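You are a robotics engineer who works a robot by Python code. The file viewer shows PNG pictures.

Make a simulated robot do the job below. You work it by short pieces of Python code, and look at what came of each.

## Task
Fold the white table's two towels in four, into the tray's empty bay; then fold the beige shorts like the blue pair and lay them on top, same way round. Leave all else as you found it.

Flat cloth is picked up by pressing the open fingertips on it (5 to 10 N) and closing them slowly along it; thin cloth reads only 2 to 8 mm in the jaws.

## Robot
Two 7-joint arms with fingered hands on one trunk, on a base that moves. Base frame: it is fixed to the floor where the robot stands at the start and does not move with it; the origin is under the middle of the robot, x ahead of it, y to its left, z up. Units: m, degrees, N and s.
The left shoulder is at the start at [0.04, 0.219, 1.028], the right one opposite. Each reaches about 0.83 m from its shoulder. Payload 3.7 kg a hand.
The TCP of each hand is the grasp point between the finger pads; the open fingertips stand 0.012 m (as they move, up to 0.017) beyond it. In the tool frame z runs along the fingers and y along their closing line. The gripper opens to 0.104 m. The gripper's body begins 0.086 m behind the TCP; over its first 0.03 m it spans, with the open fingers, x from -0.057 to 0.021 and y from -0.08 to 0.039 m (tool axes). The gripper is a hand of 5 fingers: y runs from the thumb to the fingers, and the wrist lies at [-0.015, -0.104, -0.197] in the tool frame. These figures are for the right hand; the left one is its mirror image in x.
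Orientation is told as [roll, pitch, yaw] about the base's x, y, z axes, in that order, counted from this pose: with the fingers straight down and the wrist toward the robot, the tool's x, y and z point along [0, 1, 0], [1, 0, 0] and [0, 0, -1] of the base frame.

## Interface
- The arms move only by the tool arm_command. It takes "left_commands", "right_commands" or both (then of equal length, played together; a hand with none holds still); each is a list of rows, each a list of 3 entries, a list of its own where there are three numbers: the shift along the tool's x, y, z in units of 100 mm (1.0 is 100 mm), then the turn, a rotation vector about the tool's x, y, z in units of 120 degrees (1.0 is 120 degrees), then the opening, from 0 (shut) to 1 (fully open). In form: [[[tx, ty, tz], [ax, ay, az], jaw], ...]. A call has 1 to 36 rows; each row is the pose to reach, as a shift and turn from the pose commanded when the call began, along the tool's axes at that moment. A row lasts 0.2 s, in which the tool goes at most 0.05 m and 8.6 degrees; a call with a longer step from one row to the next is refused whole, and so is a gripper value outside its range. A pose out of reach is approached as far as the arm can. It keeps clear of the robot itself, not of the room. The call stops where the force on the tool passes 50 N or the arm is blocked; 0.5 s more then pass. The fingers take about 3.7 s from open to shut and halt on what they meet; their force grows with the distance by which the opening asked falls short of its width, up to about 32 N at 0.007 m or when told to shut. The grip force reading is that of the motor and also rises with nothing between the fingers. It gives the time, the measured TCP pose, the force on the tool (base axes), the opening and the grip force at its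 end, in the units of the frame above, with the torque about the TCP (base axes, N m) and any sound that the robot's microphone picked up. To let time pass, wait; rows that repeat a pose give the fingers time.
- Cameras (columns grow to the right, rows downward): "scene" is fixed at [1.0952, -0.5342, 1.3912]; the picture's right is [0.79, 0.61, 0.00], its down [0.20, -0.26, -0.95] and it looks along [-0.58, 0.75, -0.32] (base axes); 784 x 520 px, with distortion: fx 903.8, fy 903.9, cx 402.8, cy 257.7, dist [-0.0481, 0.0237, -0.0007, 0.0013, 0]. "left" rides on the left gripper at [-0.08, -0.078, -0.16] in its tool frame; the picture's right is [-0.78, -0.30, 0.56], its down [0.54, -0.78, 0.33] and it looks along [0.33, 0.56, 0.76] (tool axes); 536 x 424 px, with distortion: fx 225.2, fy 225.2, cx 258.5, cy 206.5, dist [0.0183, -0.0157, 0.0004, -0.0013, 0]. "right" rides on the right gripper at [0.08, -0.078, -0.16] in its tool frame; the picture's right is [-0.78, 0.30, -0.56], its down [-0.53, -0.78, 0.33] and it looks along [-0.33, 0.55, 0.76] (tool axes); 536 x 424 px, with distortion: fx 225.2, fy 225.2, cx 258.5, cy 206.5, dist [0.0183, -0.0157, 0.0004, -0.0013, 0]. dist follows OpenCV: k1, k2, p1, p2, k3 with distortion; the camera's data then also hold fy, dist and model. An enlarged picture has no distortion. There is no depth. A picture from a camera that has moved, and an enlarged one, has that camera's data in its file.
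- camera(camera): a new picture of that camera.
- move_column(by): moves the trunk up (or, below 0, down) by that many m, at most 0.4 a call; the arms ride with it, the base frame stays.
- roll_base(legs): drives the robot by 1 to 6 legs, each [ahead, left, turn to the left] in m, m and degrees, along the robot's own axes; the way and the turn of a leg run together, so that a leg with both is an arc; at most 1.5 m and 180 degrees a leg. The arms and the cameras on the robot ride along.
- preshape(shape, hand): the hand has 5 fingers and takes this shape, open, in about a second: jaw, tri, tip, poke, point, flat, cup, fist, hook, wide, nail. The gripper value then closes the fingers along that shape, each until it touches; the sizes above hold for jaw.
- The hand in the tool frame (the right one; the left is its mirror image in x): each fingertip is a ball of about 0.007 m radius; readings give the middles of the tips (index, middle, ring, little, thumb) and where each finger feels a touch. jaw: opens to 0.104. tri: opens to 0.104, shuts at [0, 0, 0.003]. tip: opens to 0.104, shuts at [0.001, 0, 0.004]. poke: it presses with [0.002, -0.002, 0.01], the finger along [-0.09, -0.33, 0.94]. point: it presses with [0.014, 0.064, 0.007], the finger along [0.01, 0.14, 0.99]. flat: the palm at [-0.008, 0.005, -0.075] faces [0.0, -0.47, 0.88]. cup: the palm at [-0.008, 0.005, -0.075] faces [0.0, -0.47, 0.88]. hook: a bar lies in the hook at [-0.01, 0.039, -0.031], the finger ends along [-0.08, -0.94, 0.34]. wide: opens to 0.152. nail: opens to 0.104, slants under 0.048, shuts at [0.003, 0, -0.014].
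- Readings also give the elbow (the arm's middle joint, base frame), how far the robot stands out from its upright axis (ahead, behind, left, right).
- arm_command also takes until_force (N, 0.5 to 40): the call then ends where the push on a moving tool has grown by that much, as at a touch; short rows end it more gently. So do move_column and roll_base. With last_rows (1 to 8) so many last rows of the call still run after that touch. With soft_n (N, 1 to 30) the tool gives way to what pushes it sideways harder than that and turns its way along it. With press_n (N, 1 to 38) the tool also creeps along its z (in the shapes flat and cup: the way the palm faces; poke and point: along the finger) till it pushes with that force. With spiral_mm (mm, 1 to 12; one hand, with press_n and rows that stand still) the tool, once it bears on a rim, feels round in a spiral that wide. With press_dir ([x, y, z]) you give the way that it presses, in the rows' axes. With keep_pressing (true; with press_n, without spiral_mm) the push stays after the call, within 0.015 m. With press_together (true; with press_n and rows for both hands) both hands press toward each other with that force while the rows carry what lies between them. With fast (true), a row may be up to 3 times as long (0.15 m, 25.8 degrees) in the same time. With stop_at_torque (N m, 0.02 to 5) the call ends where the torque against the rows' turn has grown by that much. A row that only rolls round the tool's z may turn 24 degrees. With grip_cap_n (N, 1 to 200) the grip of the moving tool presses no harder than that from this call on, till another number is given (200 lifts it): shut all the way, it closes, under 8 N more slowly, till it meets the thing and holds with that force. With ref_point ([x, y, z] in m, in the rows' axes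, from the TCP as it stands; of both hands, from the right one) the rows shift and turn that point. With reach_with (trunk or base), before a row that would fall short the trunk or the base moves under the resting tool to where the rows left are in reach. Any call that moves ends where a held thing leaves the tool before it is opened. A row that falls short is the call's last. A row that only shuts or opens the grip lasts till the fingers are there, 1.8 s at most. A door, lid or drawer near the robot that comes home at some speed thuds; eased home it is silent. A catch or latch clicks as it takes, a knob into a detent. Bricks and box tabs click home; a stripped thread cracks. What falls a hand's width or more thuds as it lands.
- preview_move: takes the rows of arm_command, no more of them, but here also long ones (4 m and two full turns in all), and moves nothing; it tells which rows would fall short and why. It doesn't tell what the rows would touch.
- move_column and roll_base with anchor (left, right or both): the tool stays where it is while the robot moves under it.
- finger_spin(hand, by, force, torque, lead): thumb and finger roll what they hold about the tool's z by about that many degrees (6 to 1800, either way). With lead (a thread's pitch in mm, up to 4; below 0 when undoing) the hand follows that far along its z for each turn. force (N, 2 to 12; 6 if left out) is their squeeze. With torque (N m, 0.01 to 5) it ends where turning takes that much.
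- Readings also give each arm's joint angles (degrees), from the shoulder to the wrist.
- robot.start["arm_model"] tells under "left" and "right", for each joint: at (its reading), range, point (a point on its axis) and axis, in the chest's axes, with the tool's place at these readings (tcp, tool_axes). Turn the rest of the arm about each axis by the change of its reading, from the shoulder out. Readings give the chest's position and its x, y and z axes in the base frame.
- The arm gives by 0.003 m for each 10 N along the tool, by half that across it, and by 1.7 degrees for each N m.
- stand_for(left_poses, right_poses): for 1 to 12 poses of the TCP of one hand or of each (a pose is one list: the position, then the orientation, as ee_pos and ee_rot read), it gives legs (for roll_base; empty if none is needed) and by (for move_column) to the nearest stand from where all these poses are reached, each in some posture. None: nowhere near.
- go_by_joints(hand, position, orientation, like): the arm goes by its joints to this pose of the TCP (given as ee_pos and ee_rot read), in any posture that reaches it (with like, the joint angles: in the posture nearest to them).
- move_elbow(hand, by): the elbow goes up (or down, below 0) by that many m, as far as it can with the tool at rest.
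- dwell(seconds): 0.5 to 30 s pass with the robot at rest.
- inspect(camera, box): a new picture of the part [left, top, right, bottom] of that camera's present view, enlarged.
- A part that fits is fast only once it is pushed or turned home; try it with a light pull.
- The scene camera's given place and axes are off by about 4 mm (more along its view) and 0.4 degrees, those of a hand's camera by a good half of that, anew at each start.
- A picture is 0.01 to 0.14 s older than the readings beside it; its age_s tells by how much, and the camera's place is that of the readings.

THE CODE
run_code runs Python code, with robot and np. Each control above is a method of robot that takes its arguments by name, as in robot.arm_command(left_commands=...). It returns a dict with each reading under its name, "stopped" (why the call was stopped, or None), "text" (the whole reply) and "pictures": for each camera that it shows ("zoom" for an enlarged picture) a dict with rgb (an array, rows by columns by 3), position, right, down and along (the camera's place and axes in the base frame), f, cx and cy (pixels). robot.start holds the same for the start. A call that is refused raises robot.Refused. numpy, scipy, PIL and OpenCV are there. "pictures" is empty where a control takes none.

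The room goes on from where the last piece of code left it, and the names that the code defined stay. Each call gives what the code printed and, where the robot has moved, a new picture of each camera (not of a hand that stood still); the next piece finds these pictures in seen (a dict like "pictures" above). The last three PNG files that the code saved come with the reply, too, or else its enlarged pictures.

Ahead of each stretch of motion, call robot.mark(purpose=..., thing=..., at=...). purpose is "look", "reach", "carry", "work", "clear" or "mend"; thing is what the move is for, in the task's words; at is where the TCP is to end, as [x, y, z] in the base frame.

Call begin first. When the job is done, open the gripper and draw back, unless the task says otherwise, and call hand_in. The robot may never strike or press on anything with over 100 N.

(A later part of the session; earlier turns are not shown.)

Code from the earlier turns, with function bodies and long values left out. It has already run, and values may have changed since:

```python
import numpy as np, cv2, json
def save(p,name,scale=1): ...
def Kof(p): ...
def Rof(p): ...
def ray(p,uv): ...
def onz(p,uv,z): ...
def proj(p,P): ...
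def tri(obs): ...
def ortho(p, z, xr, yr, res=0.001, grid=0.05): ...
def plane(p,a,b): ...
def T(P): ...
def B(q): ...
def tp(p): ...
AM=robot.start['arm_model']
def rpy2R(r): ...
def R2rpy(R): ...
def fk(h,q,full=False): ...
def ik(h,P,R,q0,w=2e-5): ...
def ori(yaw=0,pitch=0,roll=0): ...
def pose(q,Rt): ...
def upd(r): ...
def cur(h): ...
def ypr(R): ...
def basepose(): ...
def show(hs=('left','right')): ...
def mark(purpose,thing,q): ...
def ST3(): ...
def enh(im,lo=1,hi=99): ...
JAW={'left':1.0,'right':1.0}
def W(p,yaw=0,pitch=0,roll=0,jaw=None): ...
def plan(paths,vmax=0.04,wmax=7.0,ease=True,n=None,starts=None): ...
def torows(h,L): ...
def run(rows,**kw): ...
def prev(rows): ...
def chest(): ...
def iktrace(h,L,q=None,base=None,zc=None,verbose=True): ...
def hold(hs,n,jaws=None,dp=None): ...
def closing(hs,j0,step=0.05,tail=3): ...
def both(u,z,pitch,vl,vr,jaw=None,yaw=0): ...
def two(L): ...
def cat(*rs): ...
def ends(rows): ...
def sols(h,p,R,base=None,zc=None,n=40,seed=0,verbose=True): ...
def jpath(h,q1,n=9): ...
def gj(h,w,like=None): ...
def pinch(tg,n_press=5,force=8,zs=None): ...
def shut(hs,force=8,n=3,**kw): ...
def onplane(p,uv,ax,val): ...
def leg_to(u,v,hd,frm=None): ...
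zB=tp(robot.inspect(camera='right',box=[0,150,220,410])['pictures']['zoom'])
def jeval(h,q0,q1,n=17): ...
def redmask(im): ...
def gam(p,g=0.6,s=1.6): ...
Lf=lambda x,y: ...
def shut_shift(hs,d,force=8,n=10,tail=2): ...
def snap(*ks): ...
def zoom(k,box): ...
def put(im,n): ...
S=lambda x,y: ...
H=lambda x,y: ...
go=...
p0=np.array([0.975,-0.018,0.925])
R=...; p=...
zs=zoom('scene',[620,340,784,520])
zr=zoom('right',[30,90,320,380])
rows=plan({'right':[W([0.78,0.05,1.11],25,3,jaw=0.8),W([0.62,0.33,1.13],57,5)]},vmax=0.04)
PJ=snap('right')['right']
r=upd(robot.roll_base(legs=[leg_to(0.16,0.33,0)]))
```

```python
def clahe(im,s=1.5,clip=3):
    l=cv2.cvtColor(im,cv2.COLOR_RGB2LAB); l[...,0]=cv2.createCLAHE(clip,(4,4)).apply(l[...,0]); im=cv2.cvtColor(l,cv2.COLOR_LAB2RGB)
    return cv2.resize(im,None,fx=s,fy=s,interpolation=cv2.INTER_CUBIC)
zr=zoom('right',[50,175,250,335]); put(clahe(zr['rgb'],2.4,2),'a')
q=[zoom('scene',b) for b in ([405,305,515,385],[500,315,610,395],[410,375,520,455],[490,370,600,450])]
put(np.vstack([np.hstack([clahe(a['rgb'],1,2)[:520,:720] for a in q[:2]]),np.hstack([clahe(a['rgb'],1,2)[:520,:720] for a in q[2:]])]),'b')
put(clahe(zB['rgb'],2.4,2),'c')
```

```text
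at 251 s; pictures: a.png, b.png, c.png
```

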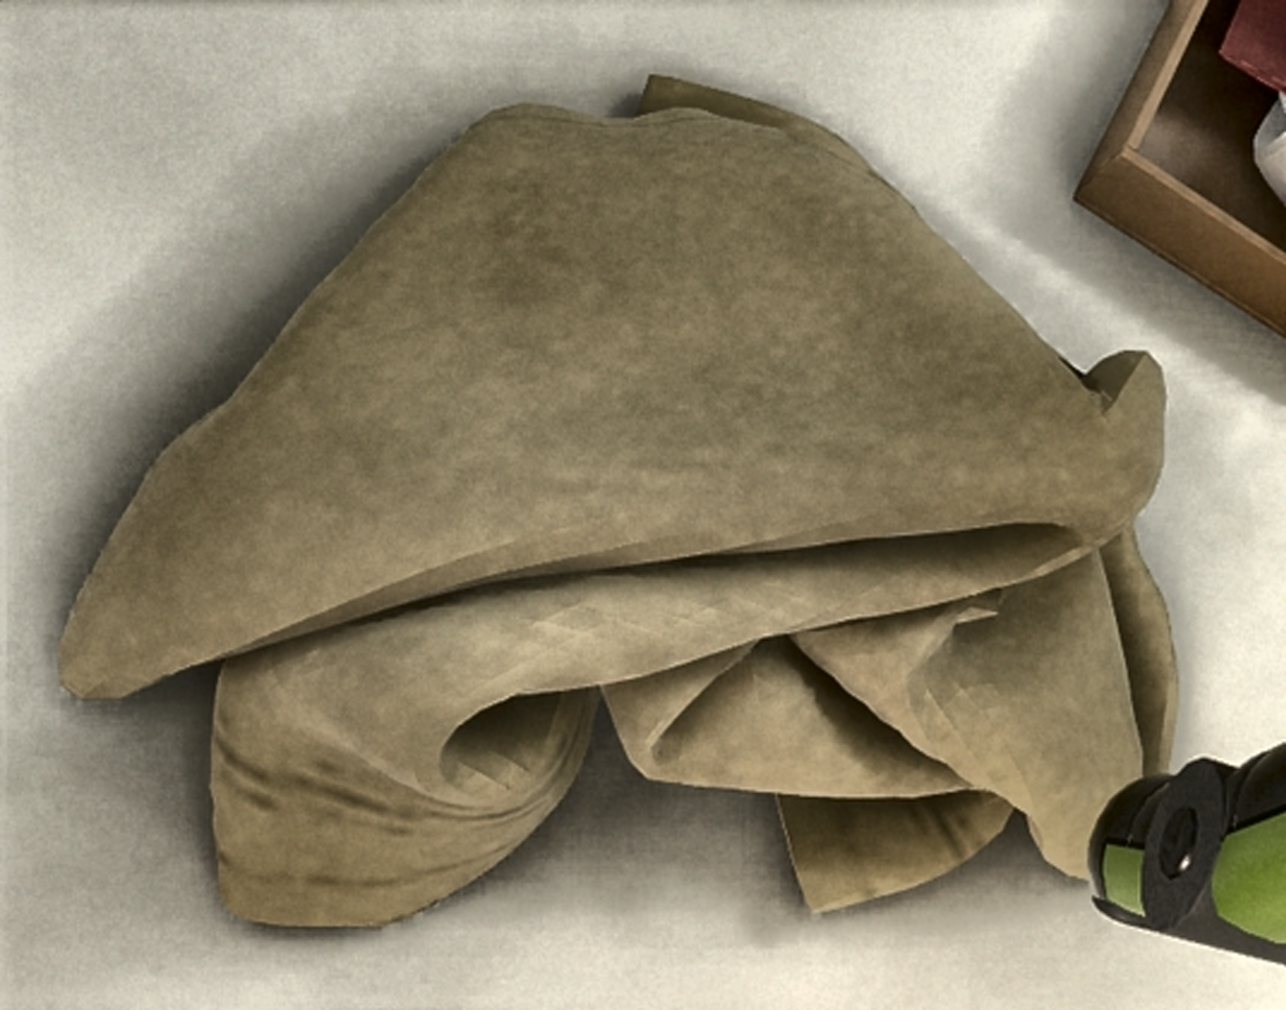

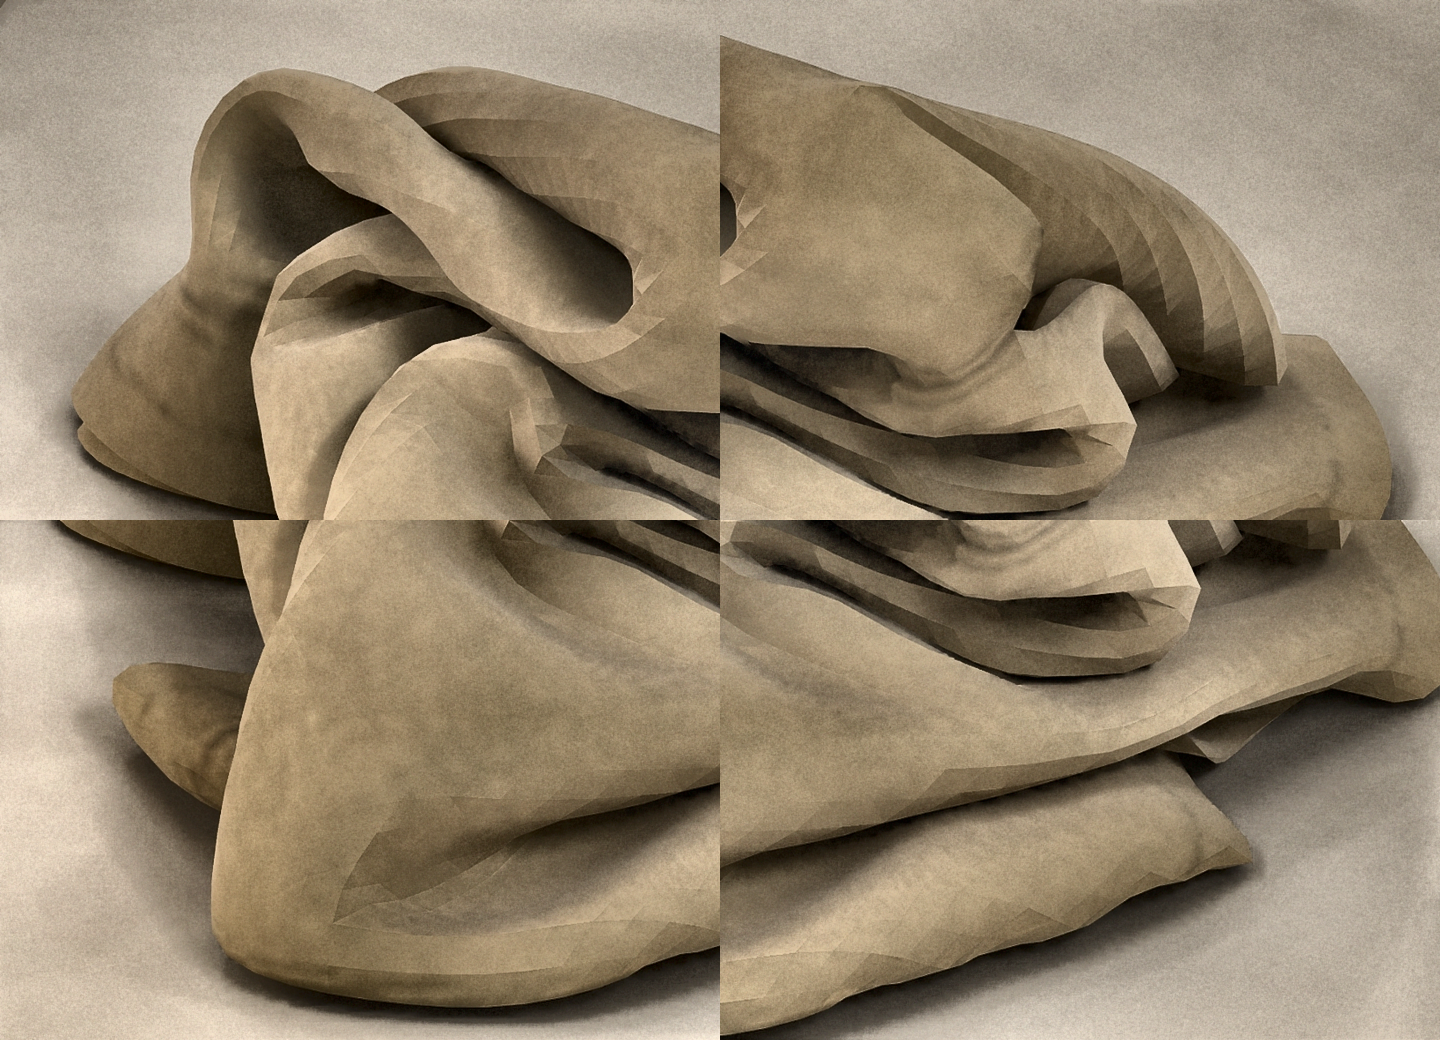

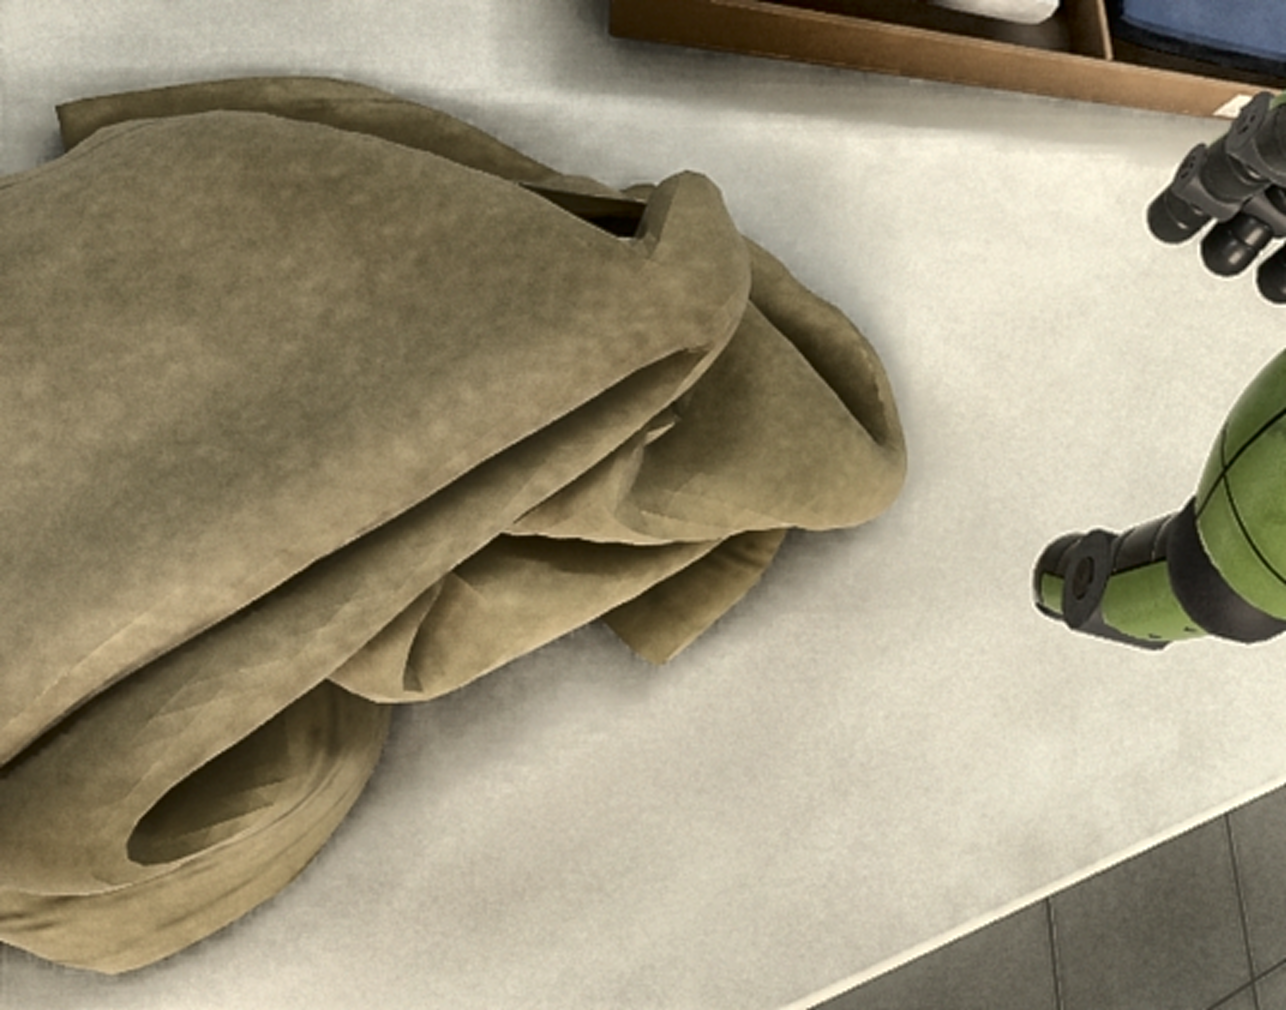

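```python
zs=zoom('scene',[400,300,520,440]); put(clahe(zs['rgb'],1.7,2),'a')
zr1=zoom('right',[70,270,150,335]); zr2=zoom('right',[155,280,225,335])
put(np.hstack([clahe(zr1['rgb'],1.6,2)[:660],clahe(zr2['rgb'],1.6,2)[:660]]),'b')
A=lambda x,y:(x/2.4,y/2.4)
print('W2',tri([(zr,A(815,910)),(zB,A(662,664))]))
print('W1b',tri([(zr,A(380,926)),(zB,A(112,972))]))
put(clahe(ortho(zr,0.87,(0.45,0.83),(-0.08,0.35),res=0.0005,grid=0.05),1.2,1),'c')
```

```text
W2 (array([0.57 , 0.052, 0.871]), [0.00022002110557577912, 0.0002200211055757874])
W1b (array([0.536, 0.149, 0.927]), [0.007143474049589552, 0.007143474049589614])
at 251 s; pictures: a.png, b.png, c.png
```

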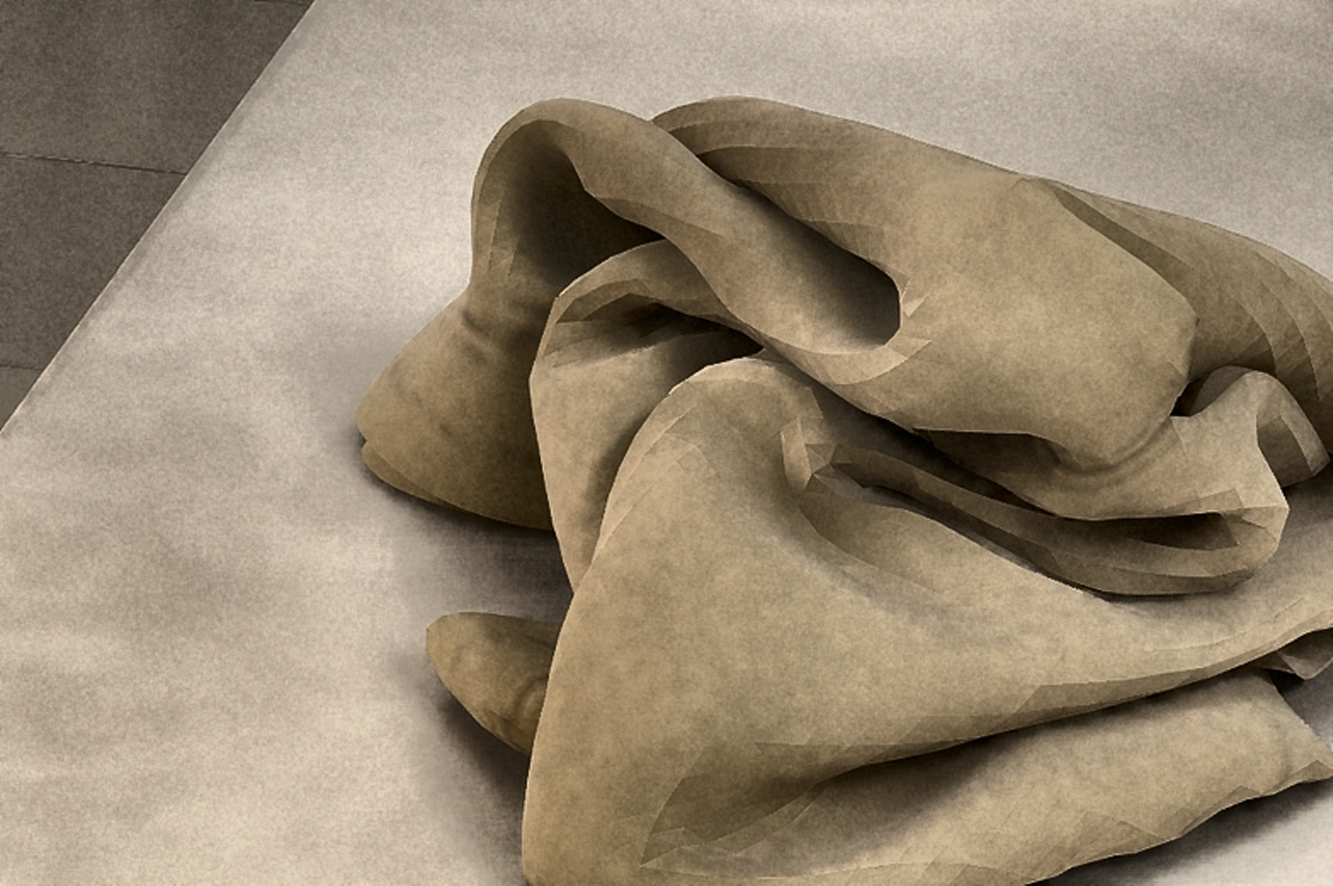

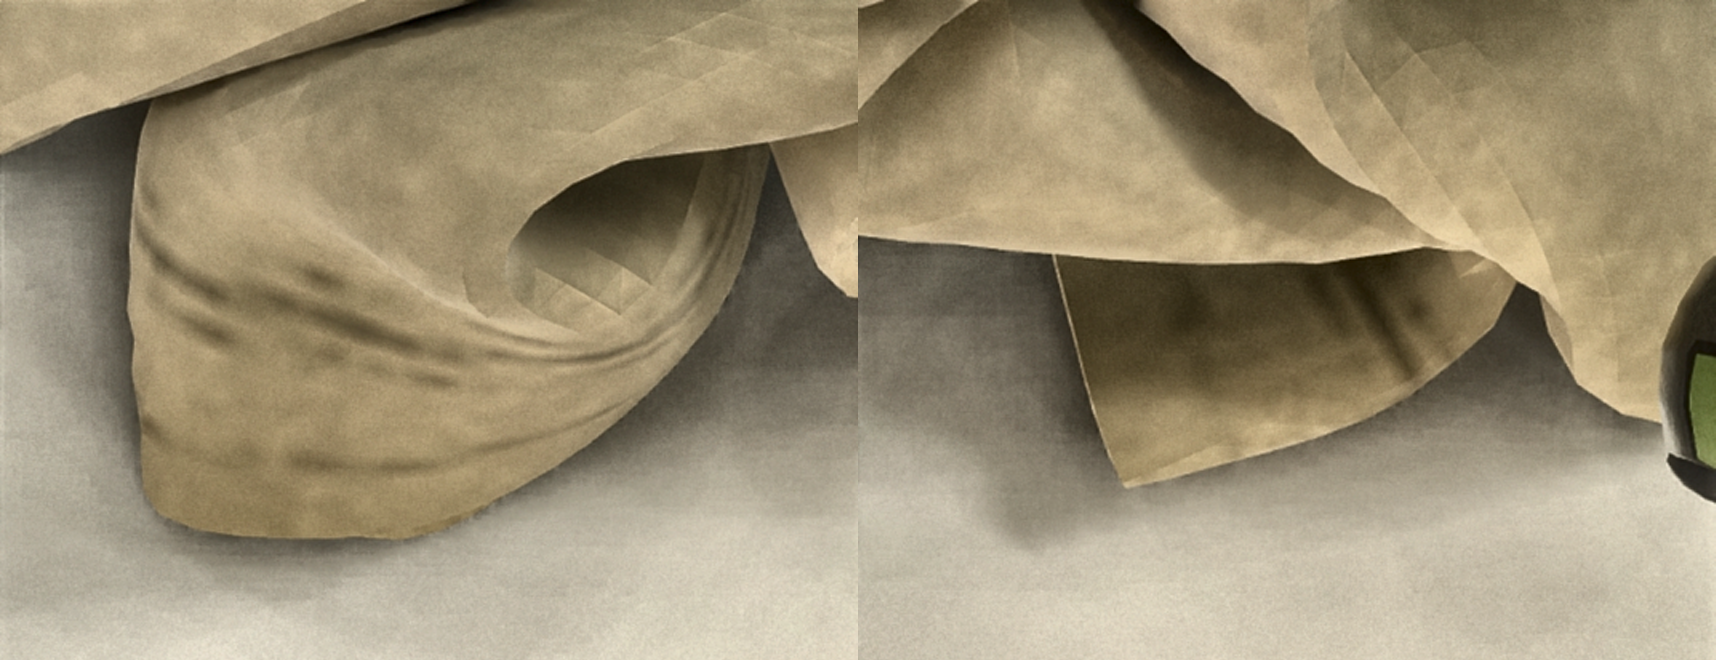

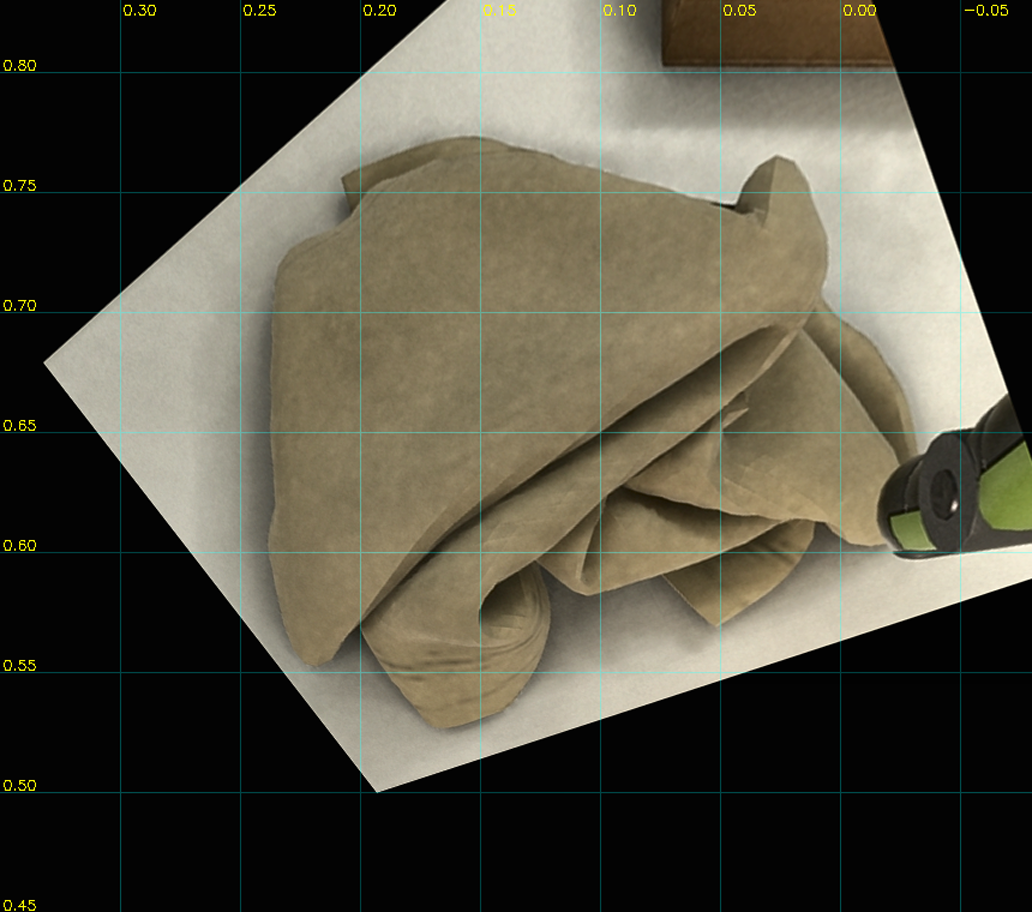

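```python
mark('reach','beige shorts',[0.57,0.37,0.98])
rows=plan({'left':[W([0.60,0.50,1.02],-20,5),W([0.57,0.38,0.98],-40,12)]},vmax=0.04)
prev(rows); r=run(rows); show()
PL=snap('left')['left']
print(proj(PL,[[0.55,0.17,0.87],[0.76,0.2,0.87],[0.6,0.2,0.95]]))
```

```text
9 rows; every row is in reach
left fingertips at the last pose, as now bent (base frame): [[0.412, 0.557, 0.985], [0.417, 0.574, 0.985], [0.422, 0.589, 0.989], [0.426, 0.605, 1.002], [0.332, 0.588, 0.968]]
t 253.6 base [0.159 0.326 0.7  ] chest z 1.1632 out [0.51, 0.34, 0.51, 0.56]
left p [0.571 0.381 0.98 ] ypr [-40.   12.2   0. ] open 0.0745 gf 0.0 F [ 0.1 -0.6  0.2] elbow [0.414 0.772 1.185] q [96.3, 48.4, -99.7, 132.9, 48.1, -51.5, 60.4]
right p [0.602 0.088 1.131] ypr [0.6 4.9 0.3] open 0.0825 gf 0.0 F [ 0.3 -0.6  0.1] elbow [ 0.378 -0.157  1.167] q [87.0, 59.8, -51.5, 124.0, 71.4, -99.6, 55.6]
[[404.435 137.486]
 [278.031 154.941]
 [334.596 113.627]]
at 254 s; pictures: scene, left
```

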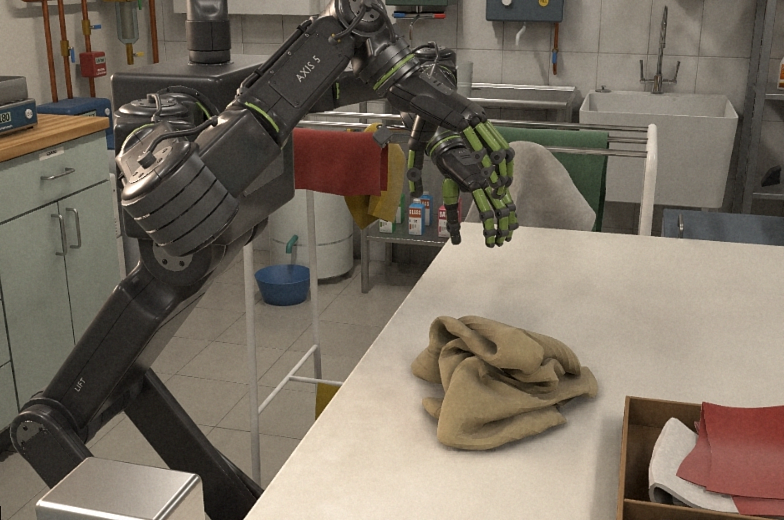

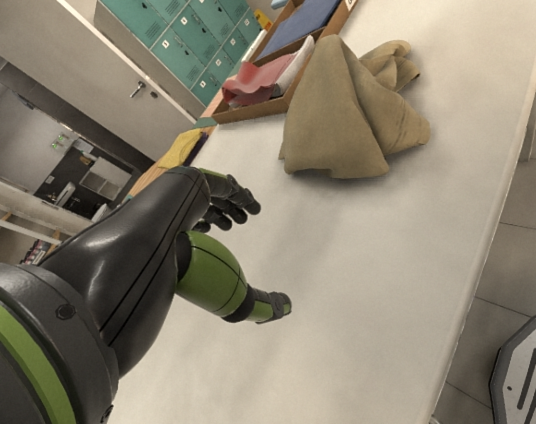

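```python
zl=zoom('left',[270,25,445,195]); put(clahe(zl['rgb'],2.4,2),'a')
zl2=zoom('left',[370,90,440,165]); put(clahe(zl2['rgb'],2,2),'b')
zl3=zoom('left',[205,20,325,130]); put(gam(zl3,0.8,2),'c')
```

```text
at 254 s; pictures: a.png, b.png, c.png
```

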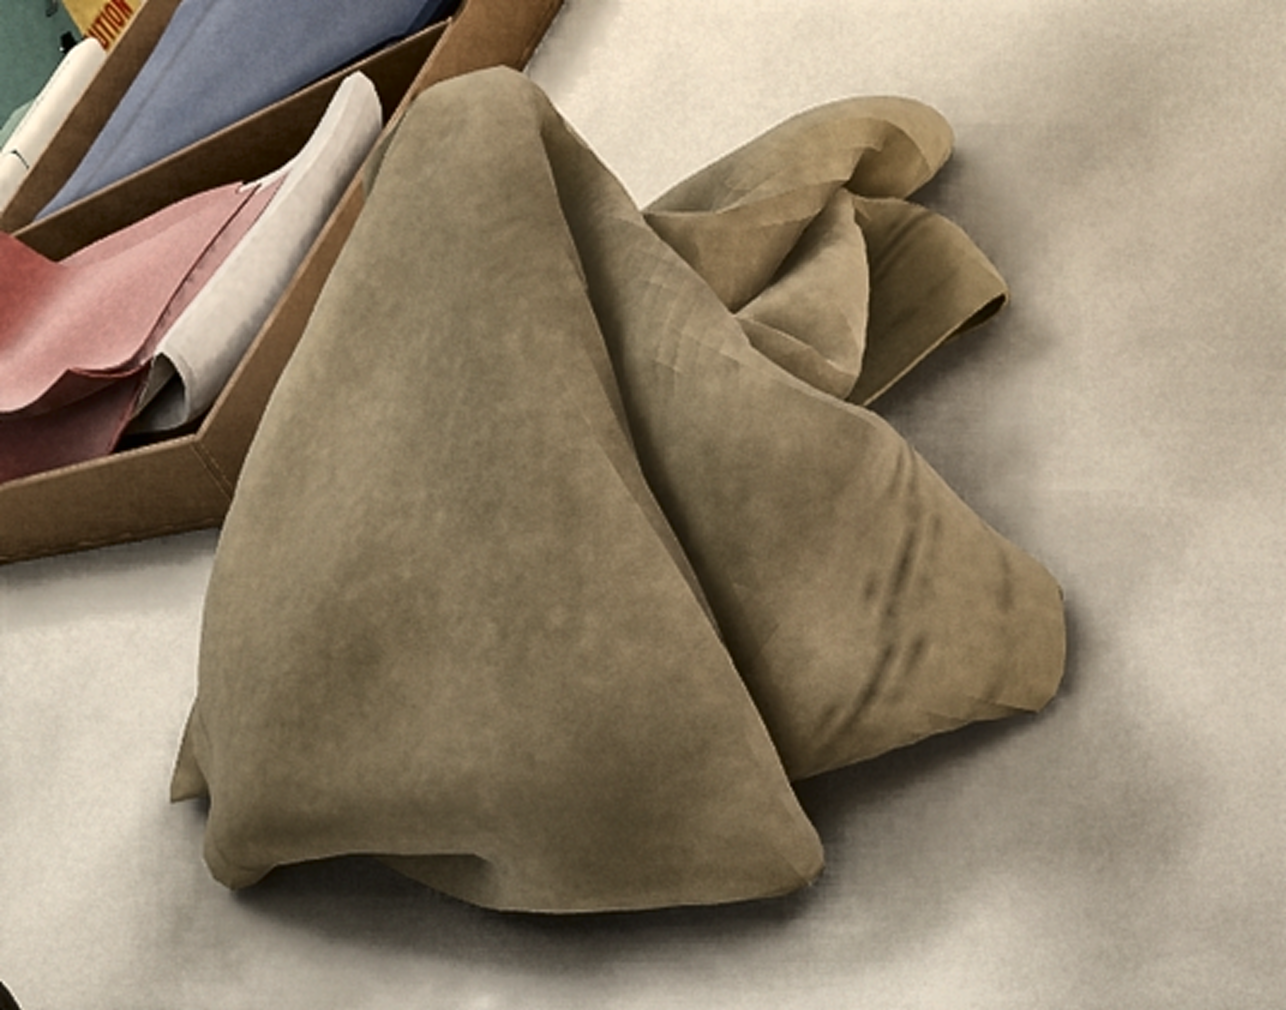

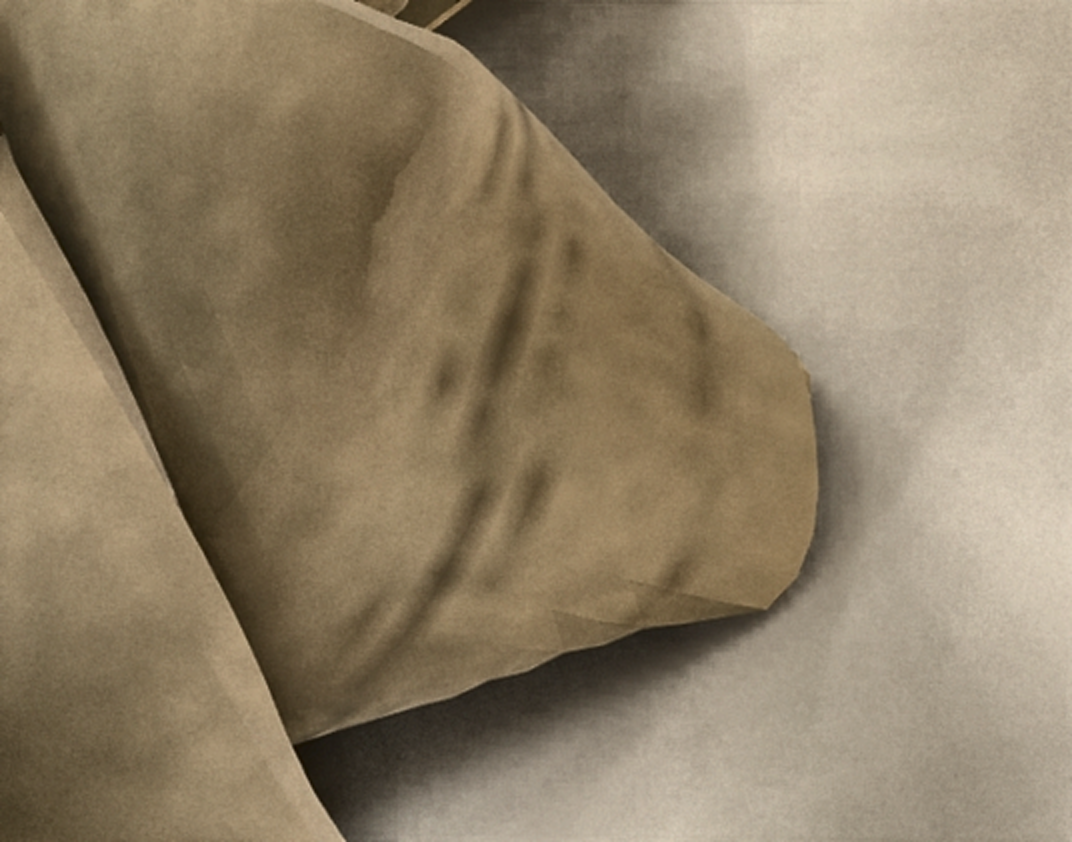

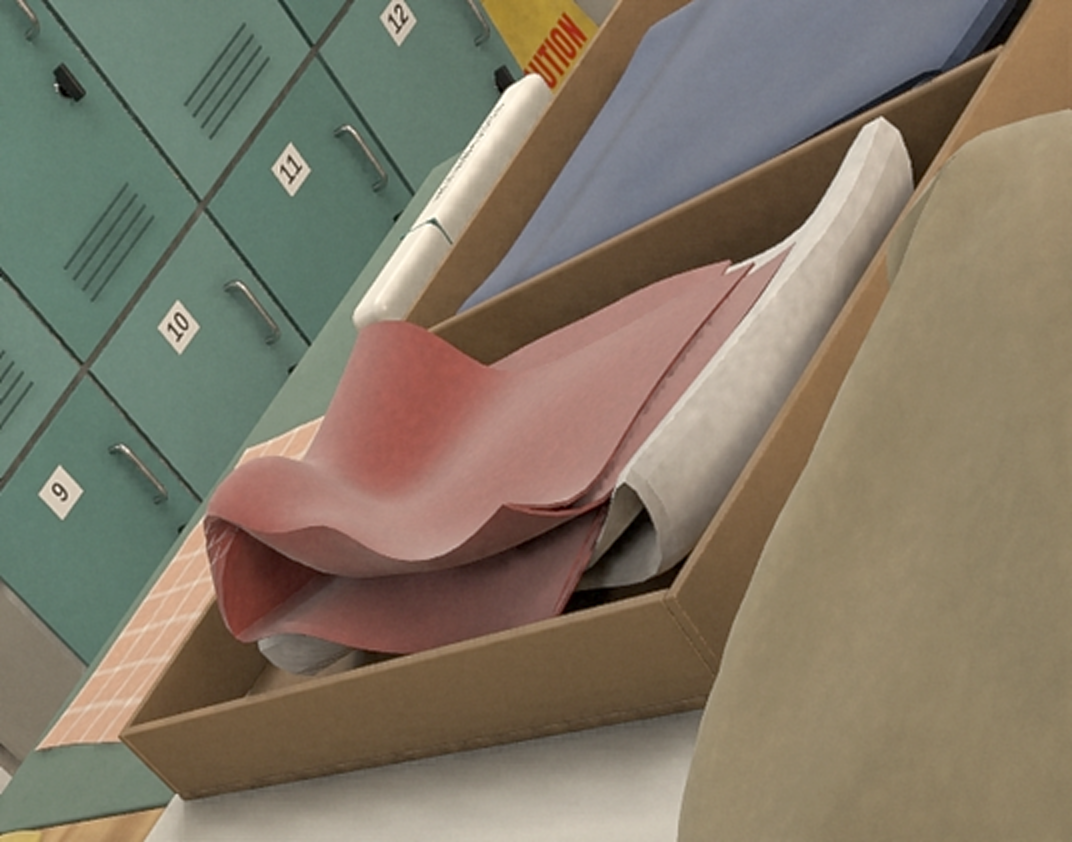

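```python
Lb=lambda x,y:(x/2,y/2); R1=lambda x,y:(x/1.6,y/1.6); La=lambda x,y:(x/2.4,y/2.4); Sz=lambda x,y:(x/1.7,y/1.7)
R2=lambda x,y:((x-858)/1.6,y/1.6)
print('W1 corner',tri([(zl2,Lb(768,608)),(zr1,R1(148,508))]))
print('edge pt',tri([(zl2,Lb(810,375)),(zr1,R1(400,538))]))
print('dot1',tri([(zl2,Lb(447,380)),(zr1,R1(315,275))]))
print('line1',tri([(zl2,Lb(508,330)),(zr1,R1(365,325))]))
print('line2',tri([(zl2,Lb(535,485)),(zr1,R1(207,328))]))
print('line3',tri([(zl2,Lb(700,335)),(zr1,R1(375,465))]))
print('line4',tri([(zl2,Lb(680,575)),(zr1,R1(150,432))]))
print('line5',tri([(zl2,Lb(350,665)),(zr1,R1(140,205))]))
print('W2',tri([(zl,La(1006,293)),(zr2,R2(1127,487))]),tri([(zs,Sz(428,628)),(zr2,R2(1127,487))]))
print('W2 stitch',tri([(zl,La(915,215)),(zr2,R2(1410,372))]),tri([(zs,Sz(525,700)),(zr2,R2(1410,372))]))
print('leg corner',tri([(zl,La(815,875)),(zr,A(75,690))]),'hem corner',tri([(zl,La(170,800)),(zr,A(651,74))]),'top',tri([(zl,La(500,67)),(zr,A(1145,352))]))
```

```text
W1 corner (array([0.528, 0.17 , 0.857]), [0.0003789411119183322, 0.00037894111191824696])
edge pt (array([0.533, 0.141, 0.861]), [0.0008607561846282014, 0.0008607561846279786])
dot1 (array([0.555, 0.169, 0.894]), [0.0008104548073434219, 0.0008104548073434195])
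line1 (array([0.552, 0.161, 0.892]), [0.000800499096104089, 0.0008004990961039169])
line2 (array([0.546, 0.177, 0.885]), [0.0009474984857808993, 0.0009474984857810056])
line3 (array([0.539, 0.15 , 0.877]), [0.0007472877037813768, 0.0007472877037813748])
line4 (array([0.534, 0.175, 0.868]), [0.0005647927202501225, 0.0005647927202499425])
line5 (array([0.558, 0.193, 0.877]), [0.00106479148505999, 0.0010647914850601486])
W2 (array([0.569, 0.051, 0.868]), [0.0006500972109701856, 0.0006500972109702052]) (array([0.569, 0.05 , 0.865]), [0.001357199193600318, 0.0013571991936004116])
W2 stitch (array([0.595, 0.023, 0.876]), [0.0003654039431724219, 0.00036540394317212746]) (array([0.595, 0.02 , 0.869]), [0.0015139481911274834, 0.0015139481911273264])
leg corner (array([0.554, 0.22 , 0.865]), [0.00038274522383666457, 0.0003827452238364479]) hem corner (array([0.758, 0.208, 0.866]), [0.0003889686913141968, 0.00038896869131410476]) top (array([0.682, 0.056, 0.971]), [0.019064618580709035, 0.01906461858070867])
at 254 s; pictures: none, as the robot has not moved
```

```python
S=snap(); show()
put(gam(S['scene'],0.8,1.6),'a'); put(clahe(S['left']['rgb'],2,2),'b'); put(clahe(S['right']['rgb'],2,2),'c')
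```

```text
t 253.6 base [0.159 0.326 0.7  ] chest z 1.1632 out [0.51, 0.34, 0.51, 0.56]
left p [0.571 0.381 0.98 ] ypr [-40.   12.2   0. ] open 0.0745 gf 0.0 F [ 0.1 -0.6  0.2] elbow [0.414 0.772 1.185] q [96.3, 48.4, -99.7, 132.9, 48.1, -51.5, 60.4]
right p [0.602 0.088 1.131] ypr [0.6 4.9 0.3] open 0.0825 gf 0.0 F [ 0.3 -0.6  0.1] elbow [ 0.378 -0.157  1.167] q [87.0, 59.8, -51.5, 124.0, 71.4, -99.6, 55.6]
at 254 s; pictures: a.png, b.png, c.png
```

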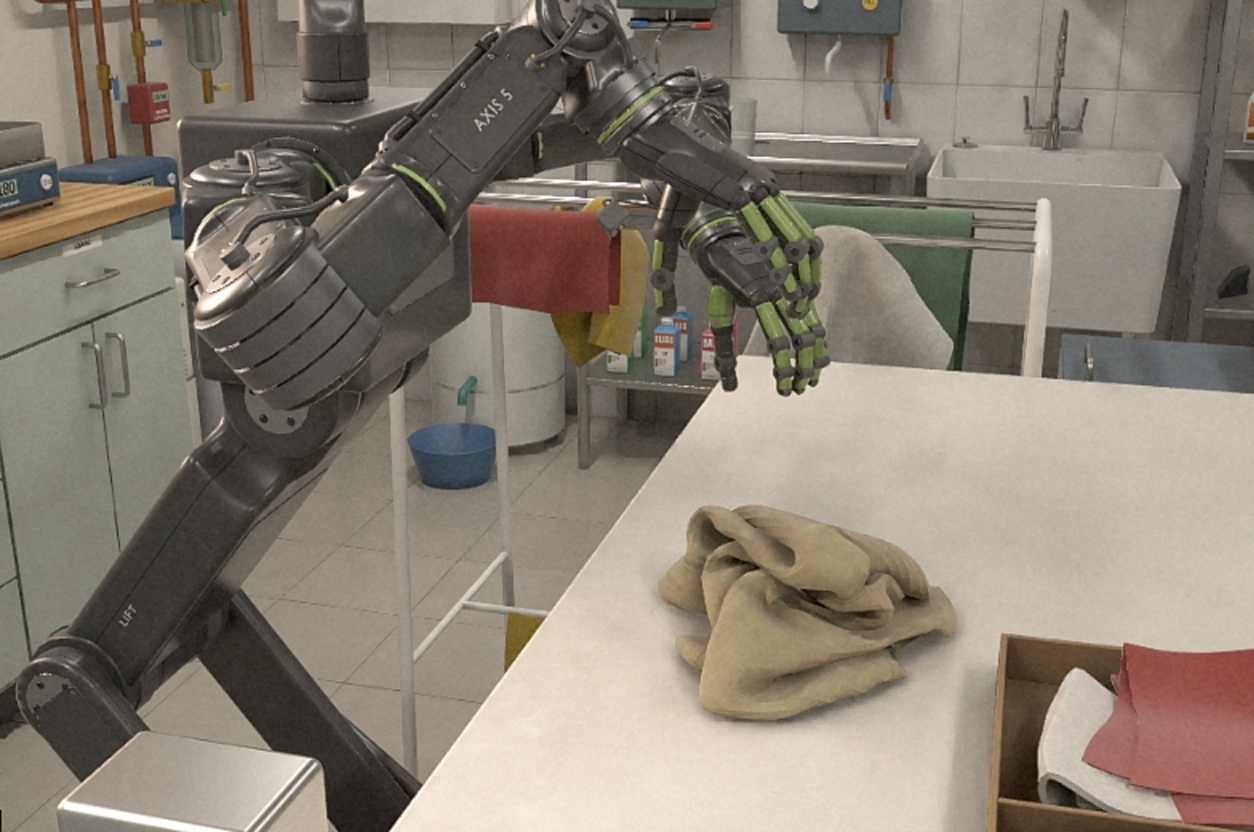

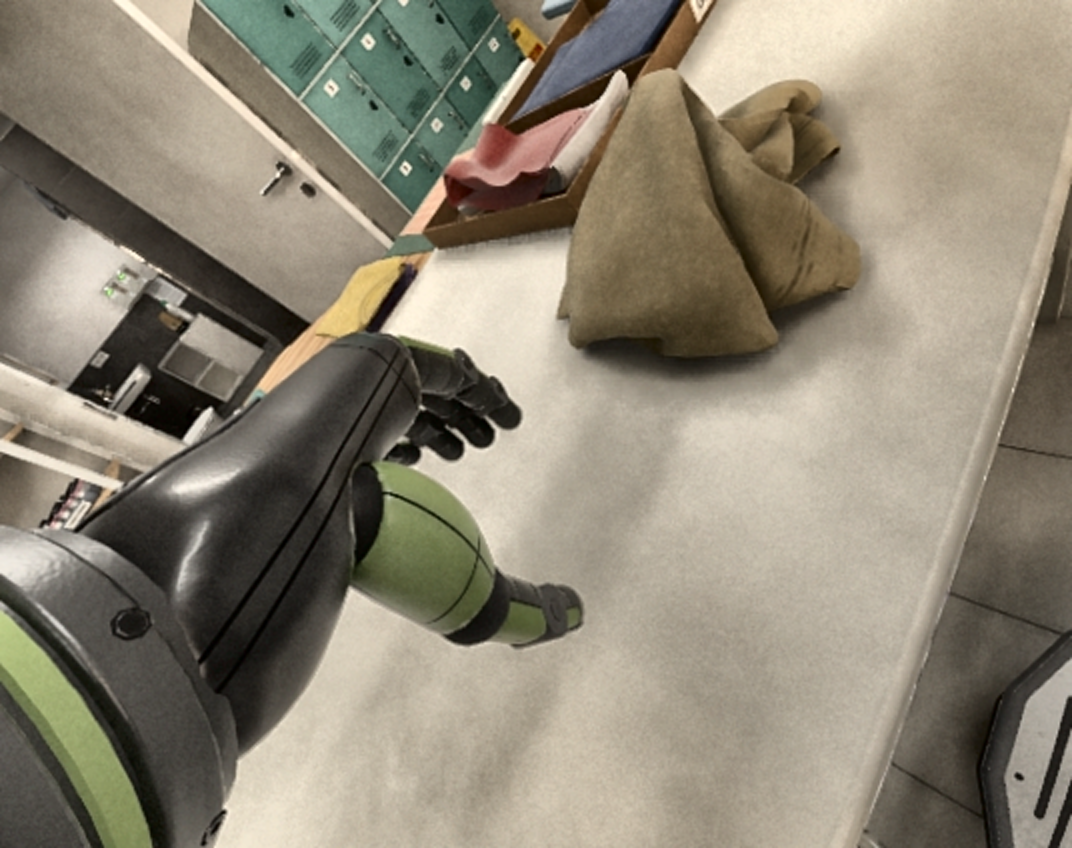

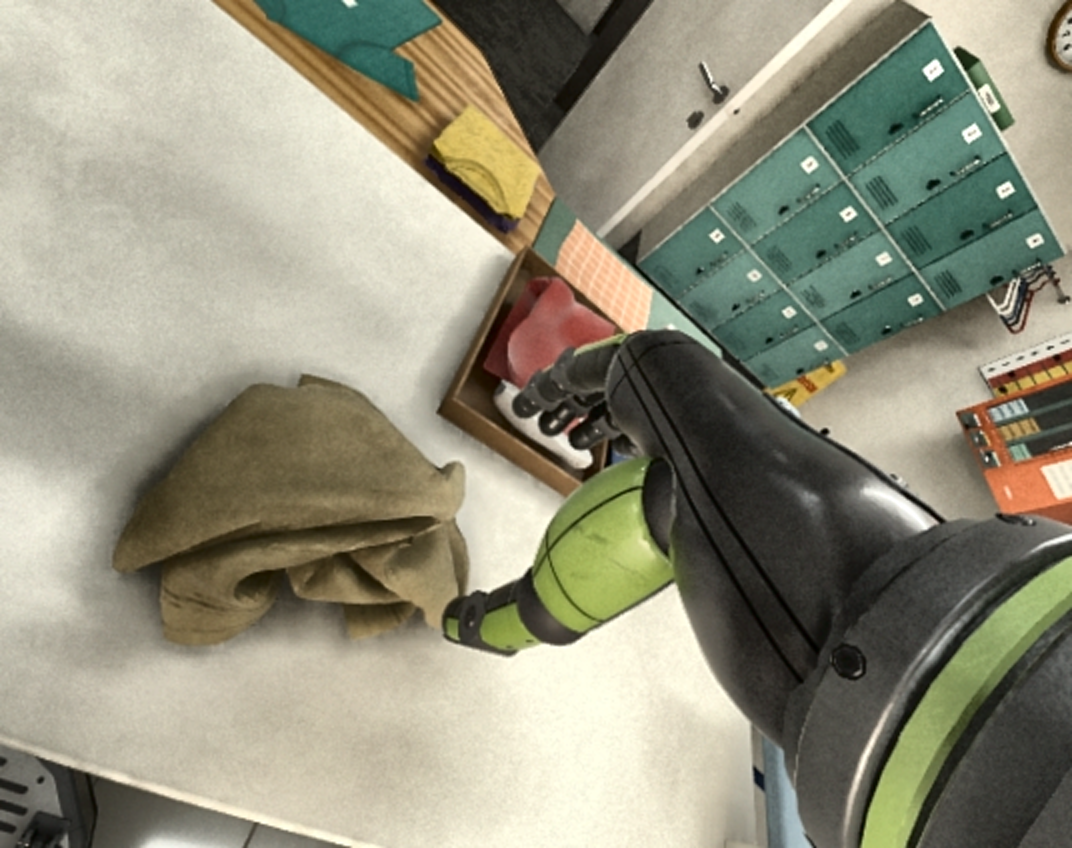

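```python
zr=zoom('right',[45,175,255,335]); zl=zoom('left',[270,25,450,190]); zs=zoom('scene',[395,300,610,460])
put(clahe(zr['rgb'],1.5,2),'a'); put(clahe(zl['rgb'],1.5,2),'b'); put(clahe(zs['rgb'],1.5,2),'c'); print(zr['rgb'].shape,zl['rgb'].shape,zs['rgb'].shape)
```

```text
(421, 536, 3) (421, 536, 3) (521, 784, 3)
at 254 s; pictures: a.png, b.png, c.png
```

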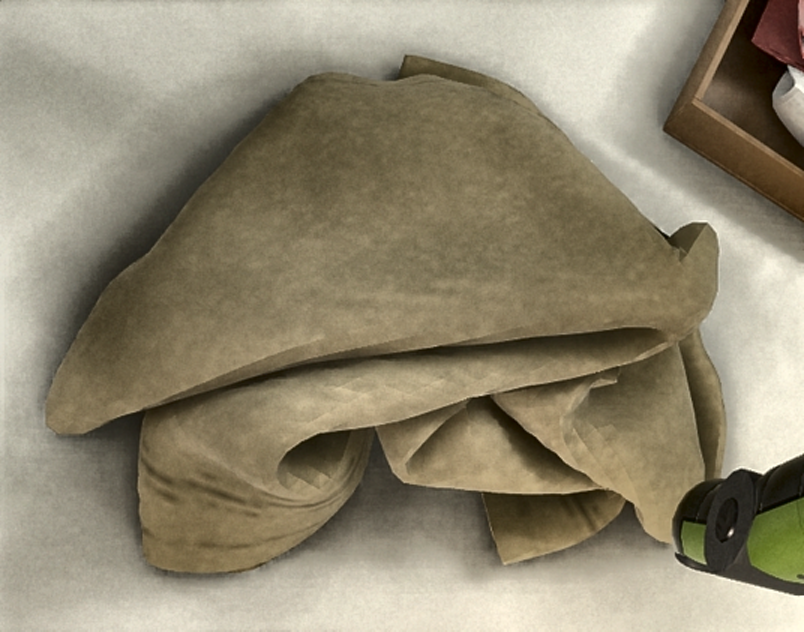

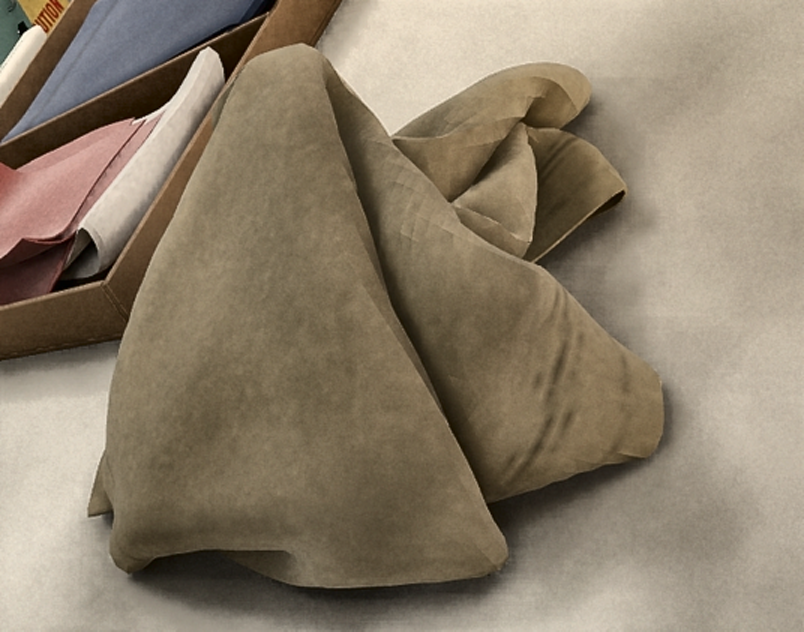

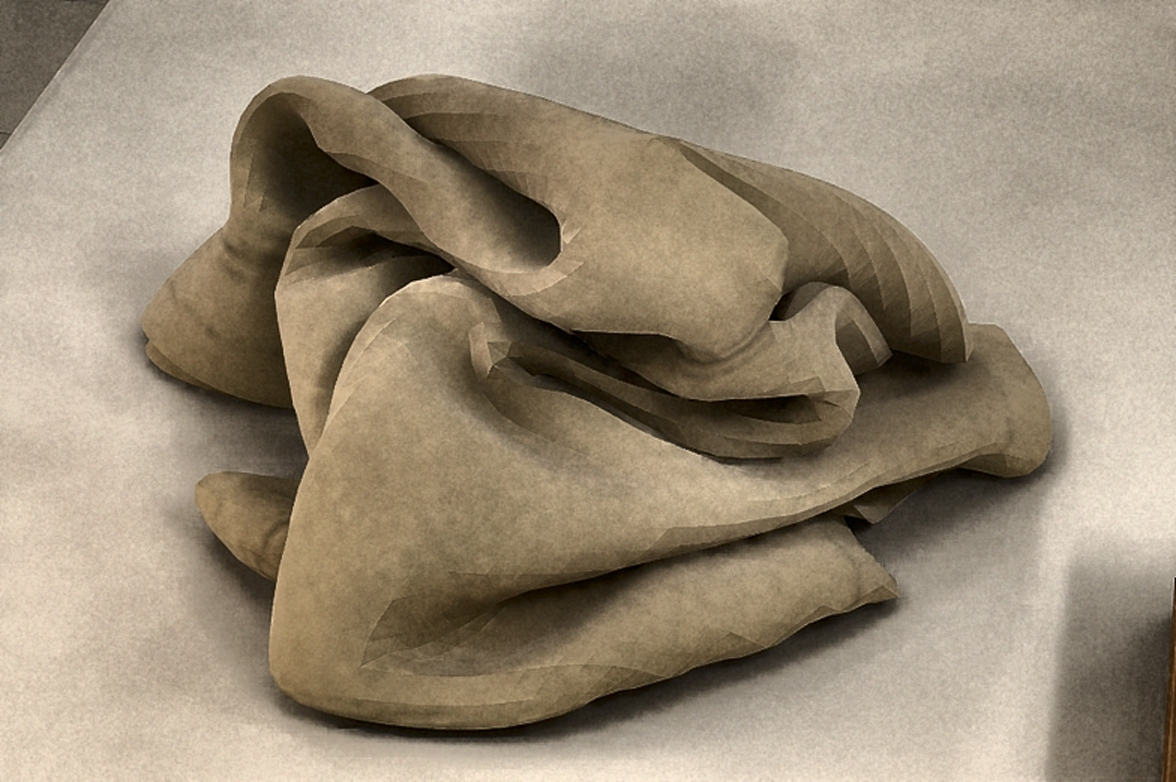

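```python
k=1/1.5
def t3(r=None,l=None,s=None):
    o=[(z,np.array(x)*k) for z,x in ((zr,r),(zl,l),(zs,s)) if x is not None]
    X,e=tri(o); return X.round(4),np.round(e,4)
print('W2 tip',t3((505,564),(627,192),(197,487)))
print('overhang L',t3((405,482),(528,255)))
print('overhang R',t3((610,492),(525,125)))
print('right fold',t3((668,540),(588,95),(272,680)))
print('W1',t3((146,566),(655,455)))
print('leg corner',t3((52,430),(500,572)))
bs=(-0.03,0.12,0)
iktrace('right',[W((0.5,0.05,0.95),0,40),W((0.585,0.05,0.875),0,45),W((0.53,-0.05,0.89),15,45),W((0.5,-0.05,1.1),20,55),W((0.5,-0.06,1.38),25,70)],base=bs,zc=1.163)
for roll in (25,-25): print(roll,ori(-80,10,roll).round(2).T)
print(AM['left']['range'])
```

```text
W2 tip (array([0.569, 0.049, 0.865]), array([0.002, 0.001, 0.001]))
overhang L (array([0.578, 0.108, 0.893]), array([0., 0.]))
overhang R (array([0.607, 0.026, 0.89 ]), array([0.001, 0.001]))
right fold (array([ 0.606, -0.025,  0.858]), array([0.004, 0.003, 0.003]))
W1 (array([0.527, 0.169, 0.857]), array([0., 0.]))
leg corner (array([0.554, 0.222, 0.863]), array([0., 0.]))
right [0.5  0.05 0.95] [ 0. 40.  0.] err 0.000 [ 61.  33. -85. 120. -13. -86.  86.] elb [ 0.25 -0.26  1.03]
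right [0.585 0.05  0.875] [ 0. 45.  0.] err 0.000 [ 58.  27. -89.  94. -26. -69.  99.] elb [ 0.26 -0.23  1.01]
right [ 0.53 -0.05  0.89] [15. 45.  0.] err 0.000 [ 57.  55. -90. 111. -35. -45. 108.] elb [ 0.18 -0.35  1.06]
right [ 0.5  -0.05  1.1 ] [20. 55.  0.] err 0.000 [ 78.  69. -84. 131. -11. -42.  94.] elb [ 0.14 -0.39  1.14]
right [ 0.5  -0.06  1.38] [25. 70.  0.] err 0.000 [114.  65. -80. 116.  30. -31.  73.] elb [ 0.15 -0.38  1.23]
25 [[ 0.88  0.23  0.42]
 [ 0.17 -0.97  0.17]
 [ 0.44 -0.08 -0.89]]
-25 [[ 0.91  0.09 -0.42]
 [ 0.17 -0.97  0.17]
 [-0.39 -0.23 -0.89]]
[[-66.0, 170.0], [-23.0, 147.0], [-147.0, 147.0], [2.0, 144.0], [-164.0, 164.0], [-115.0, 115.0], [-172.0, 172.0]]
at 254 s; pictures: none, as the robot has not moved
```

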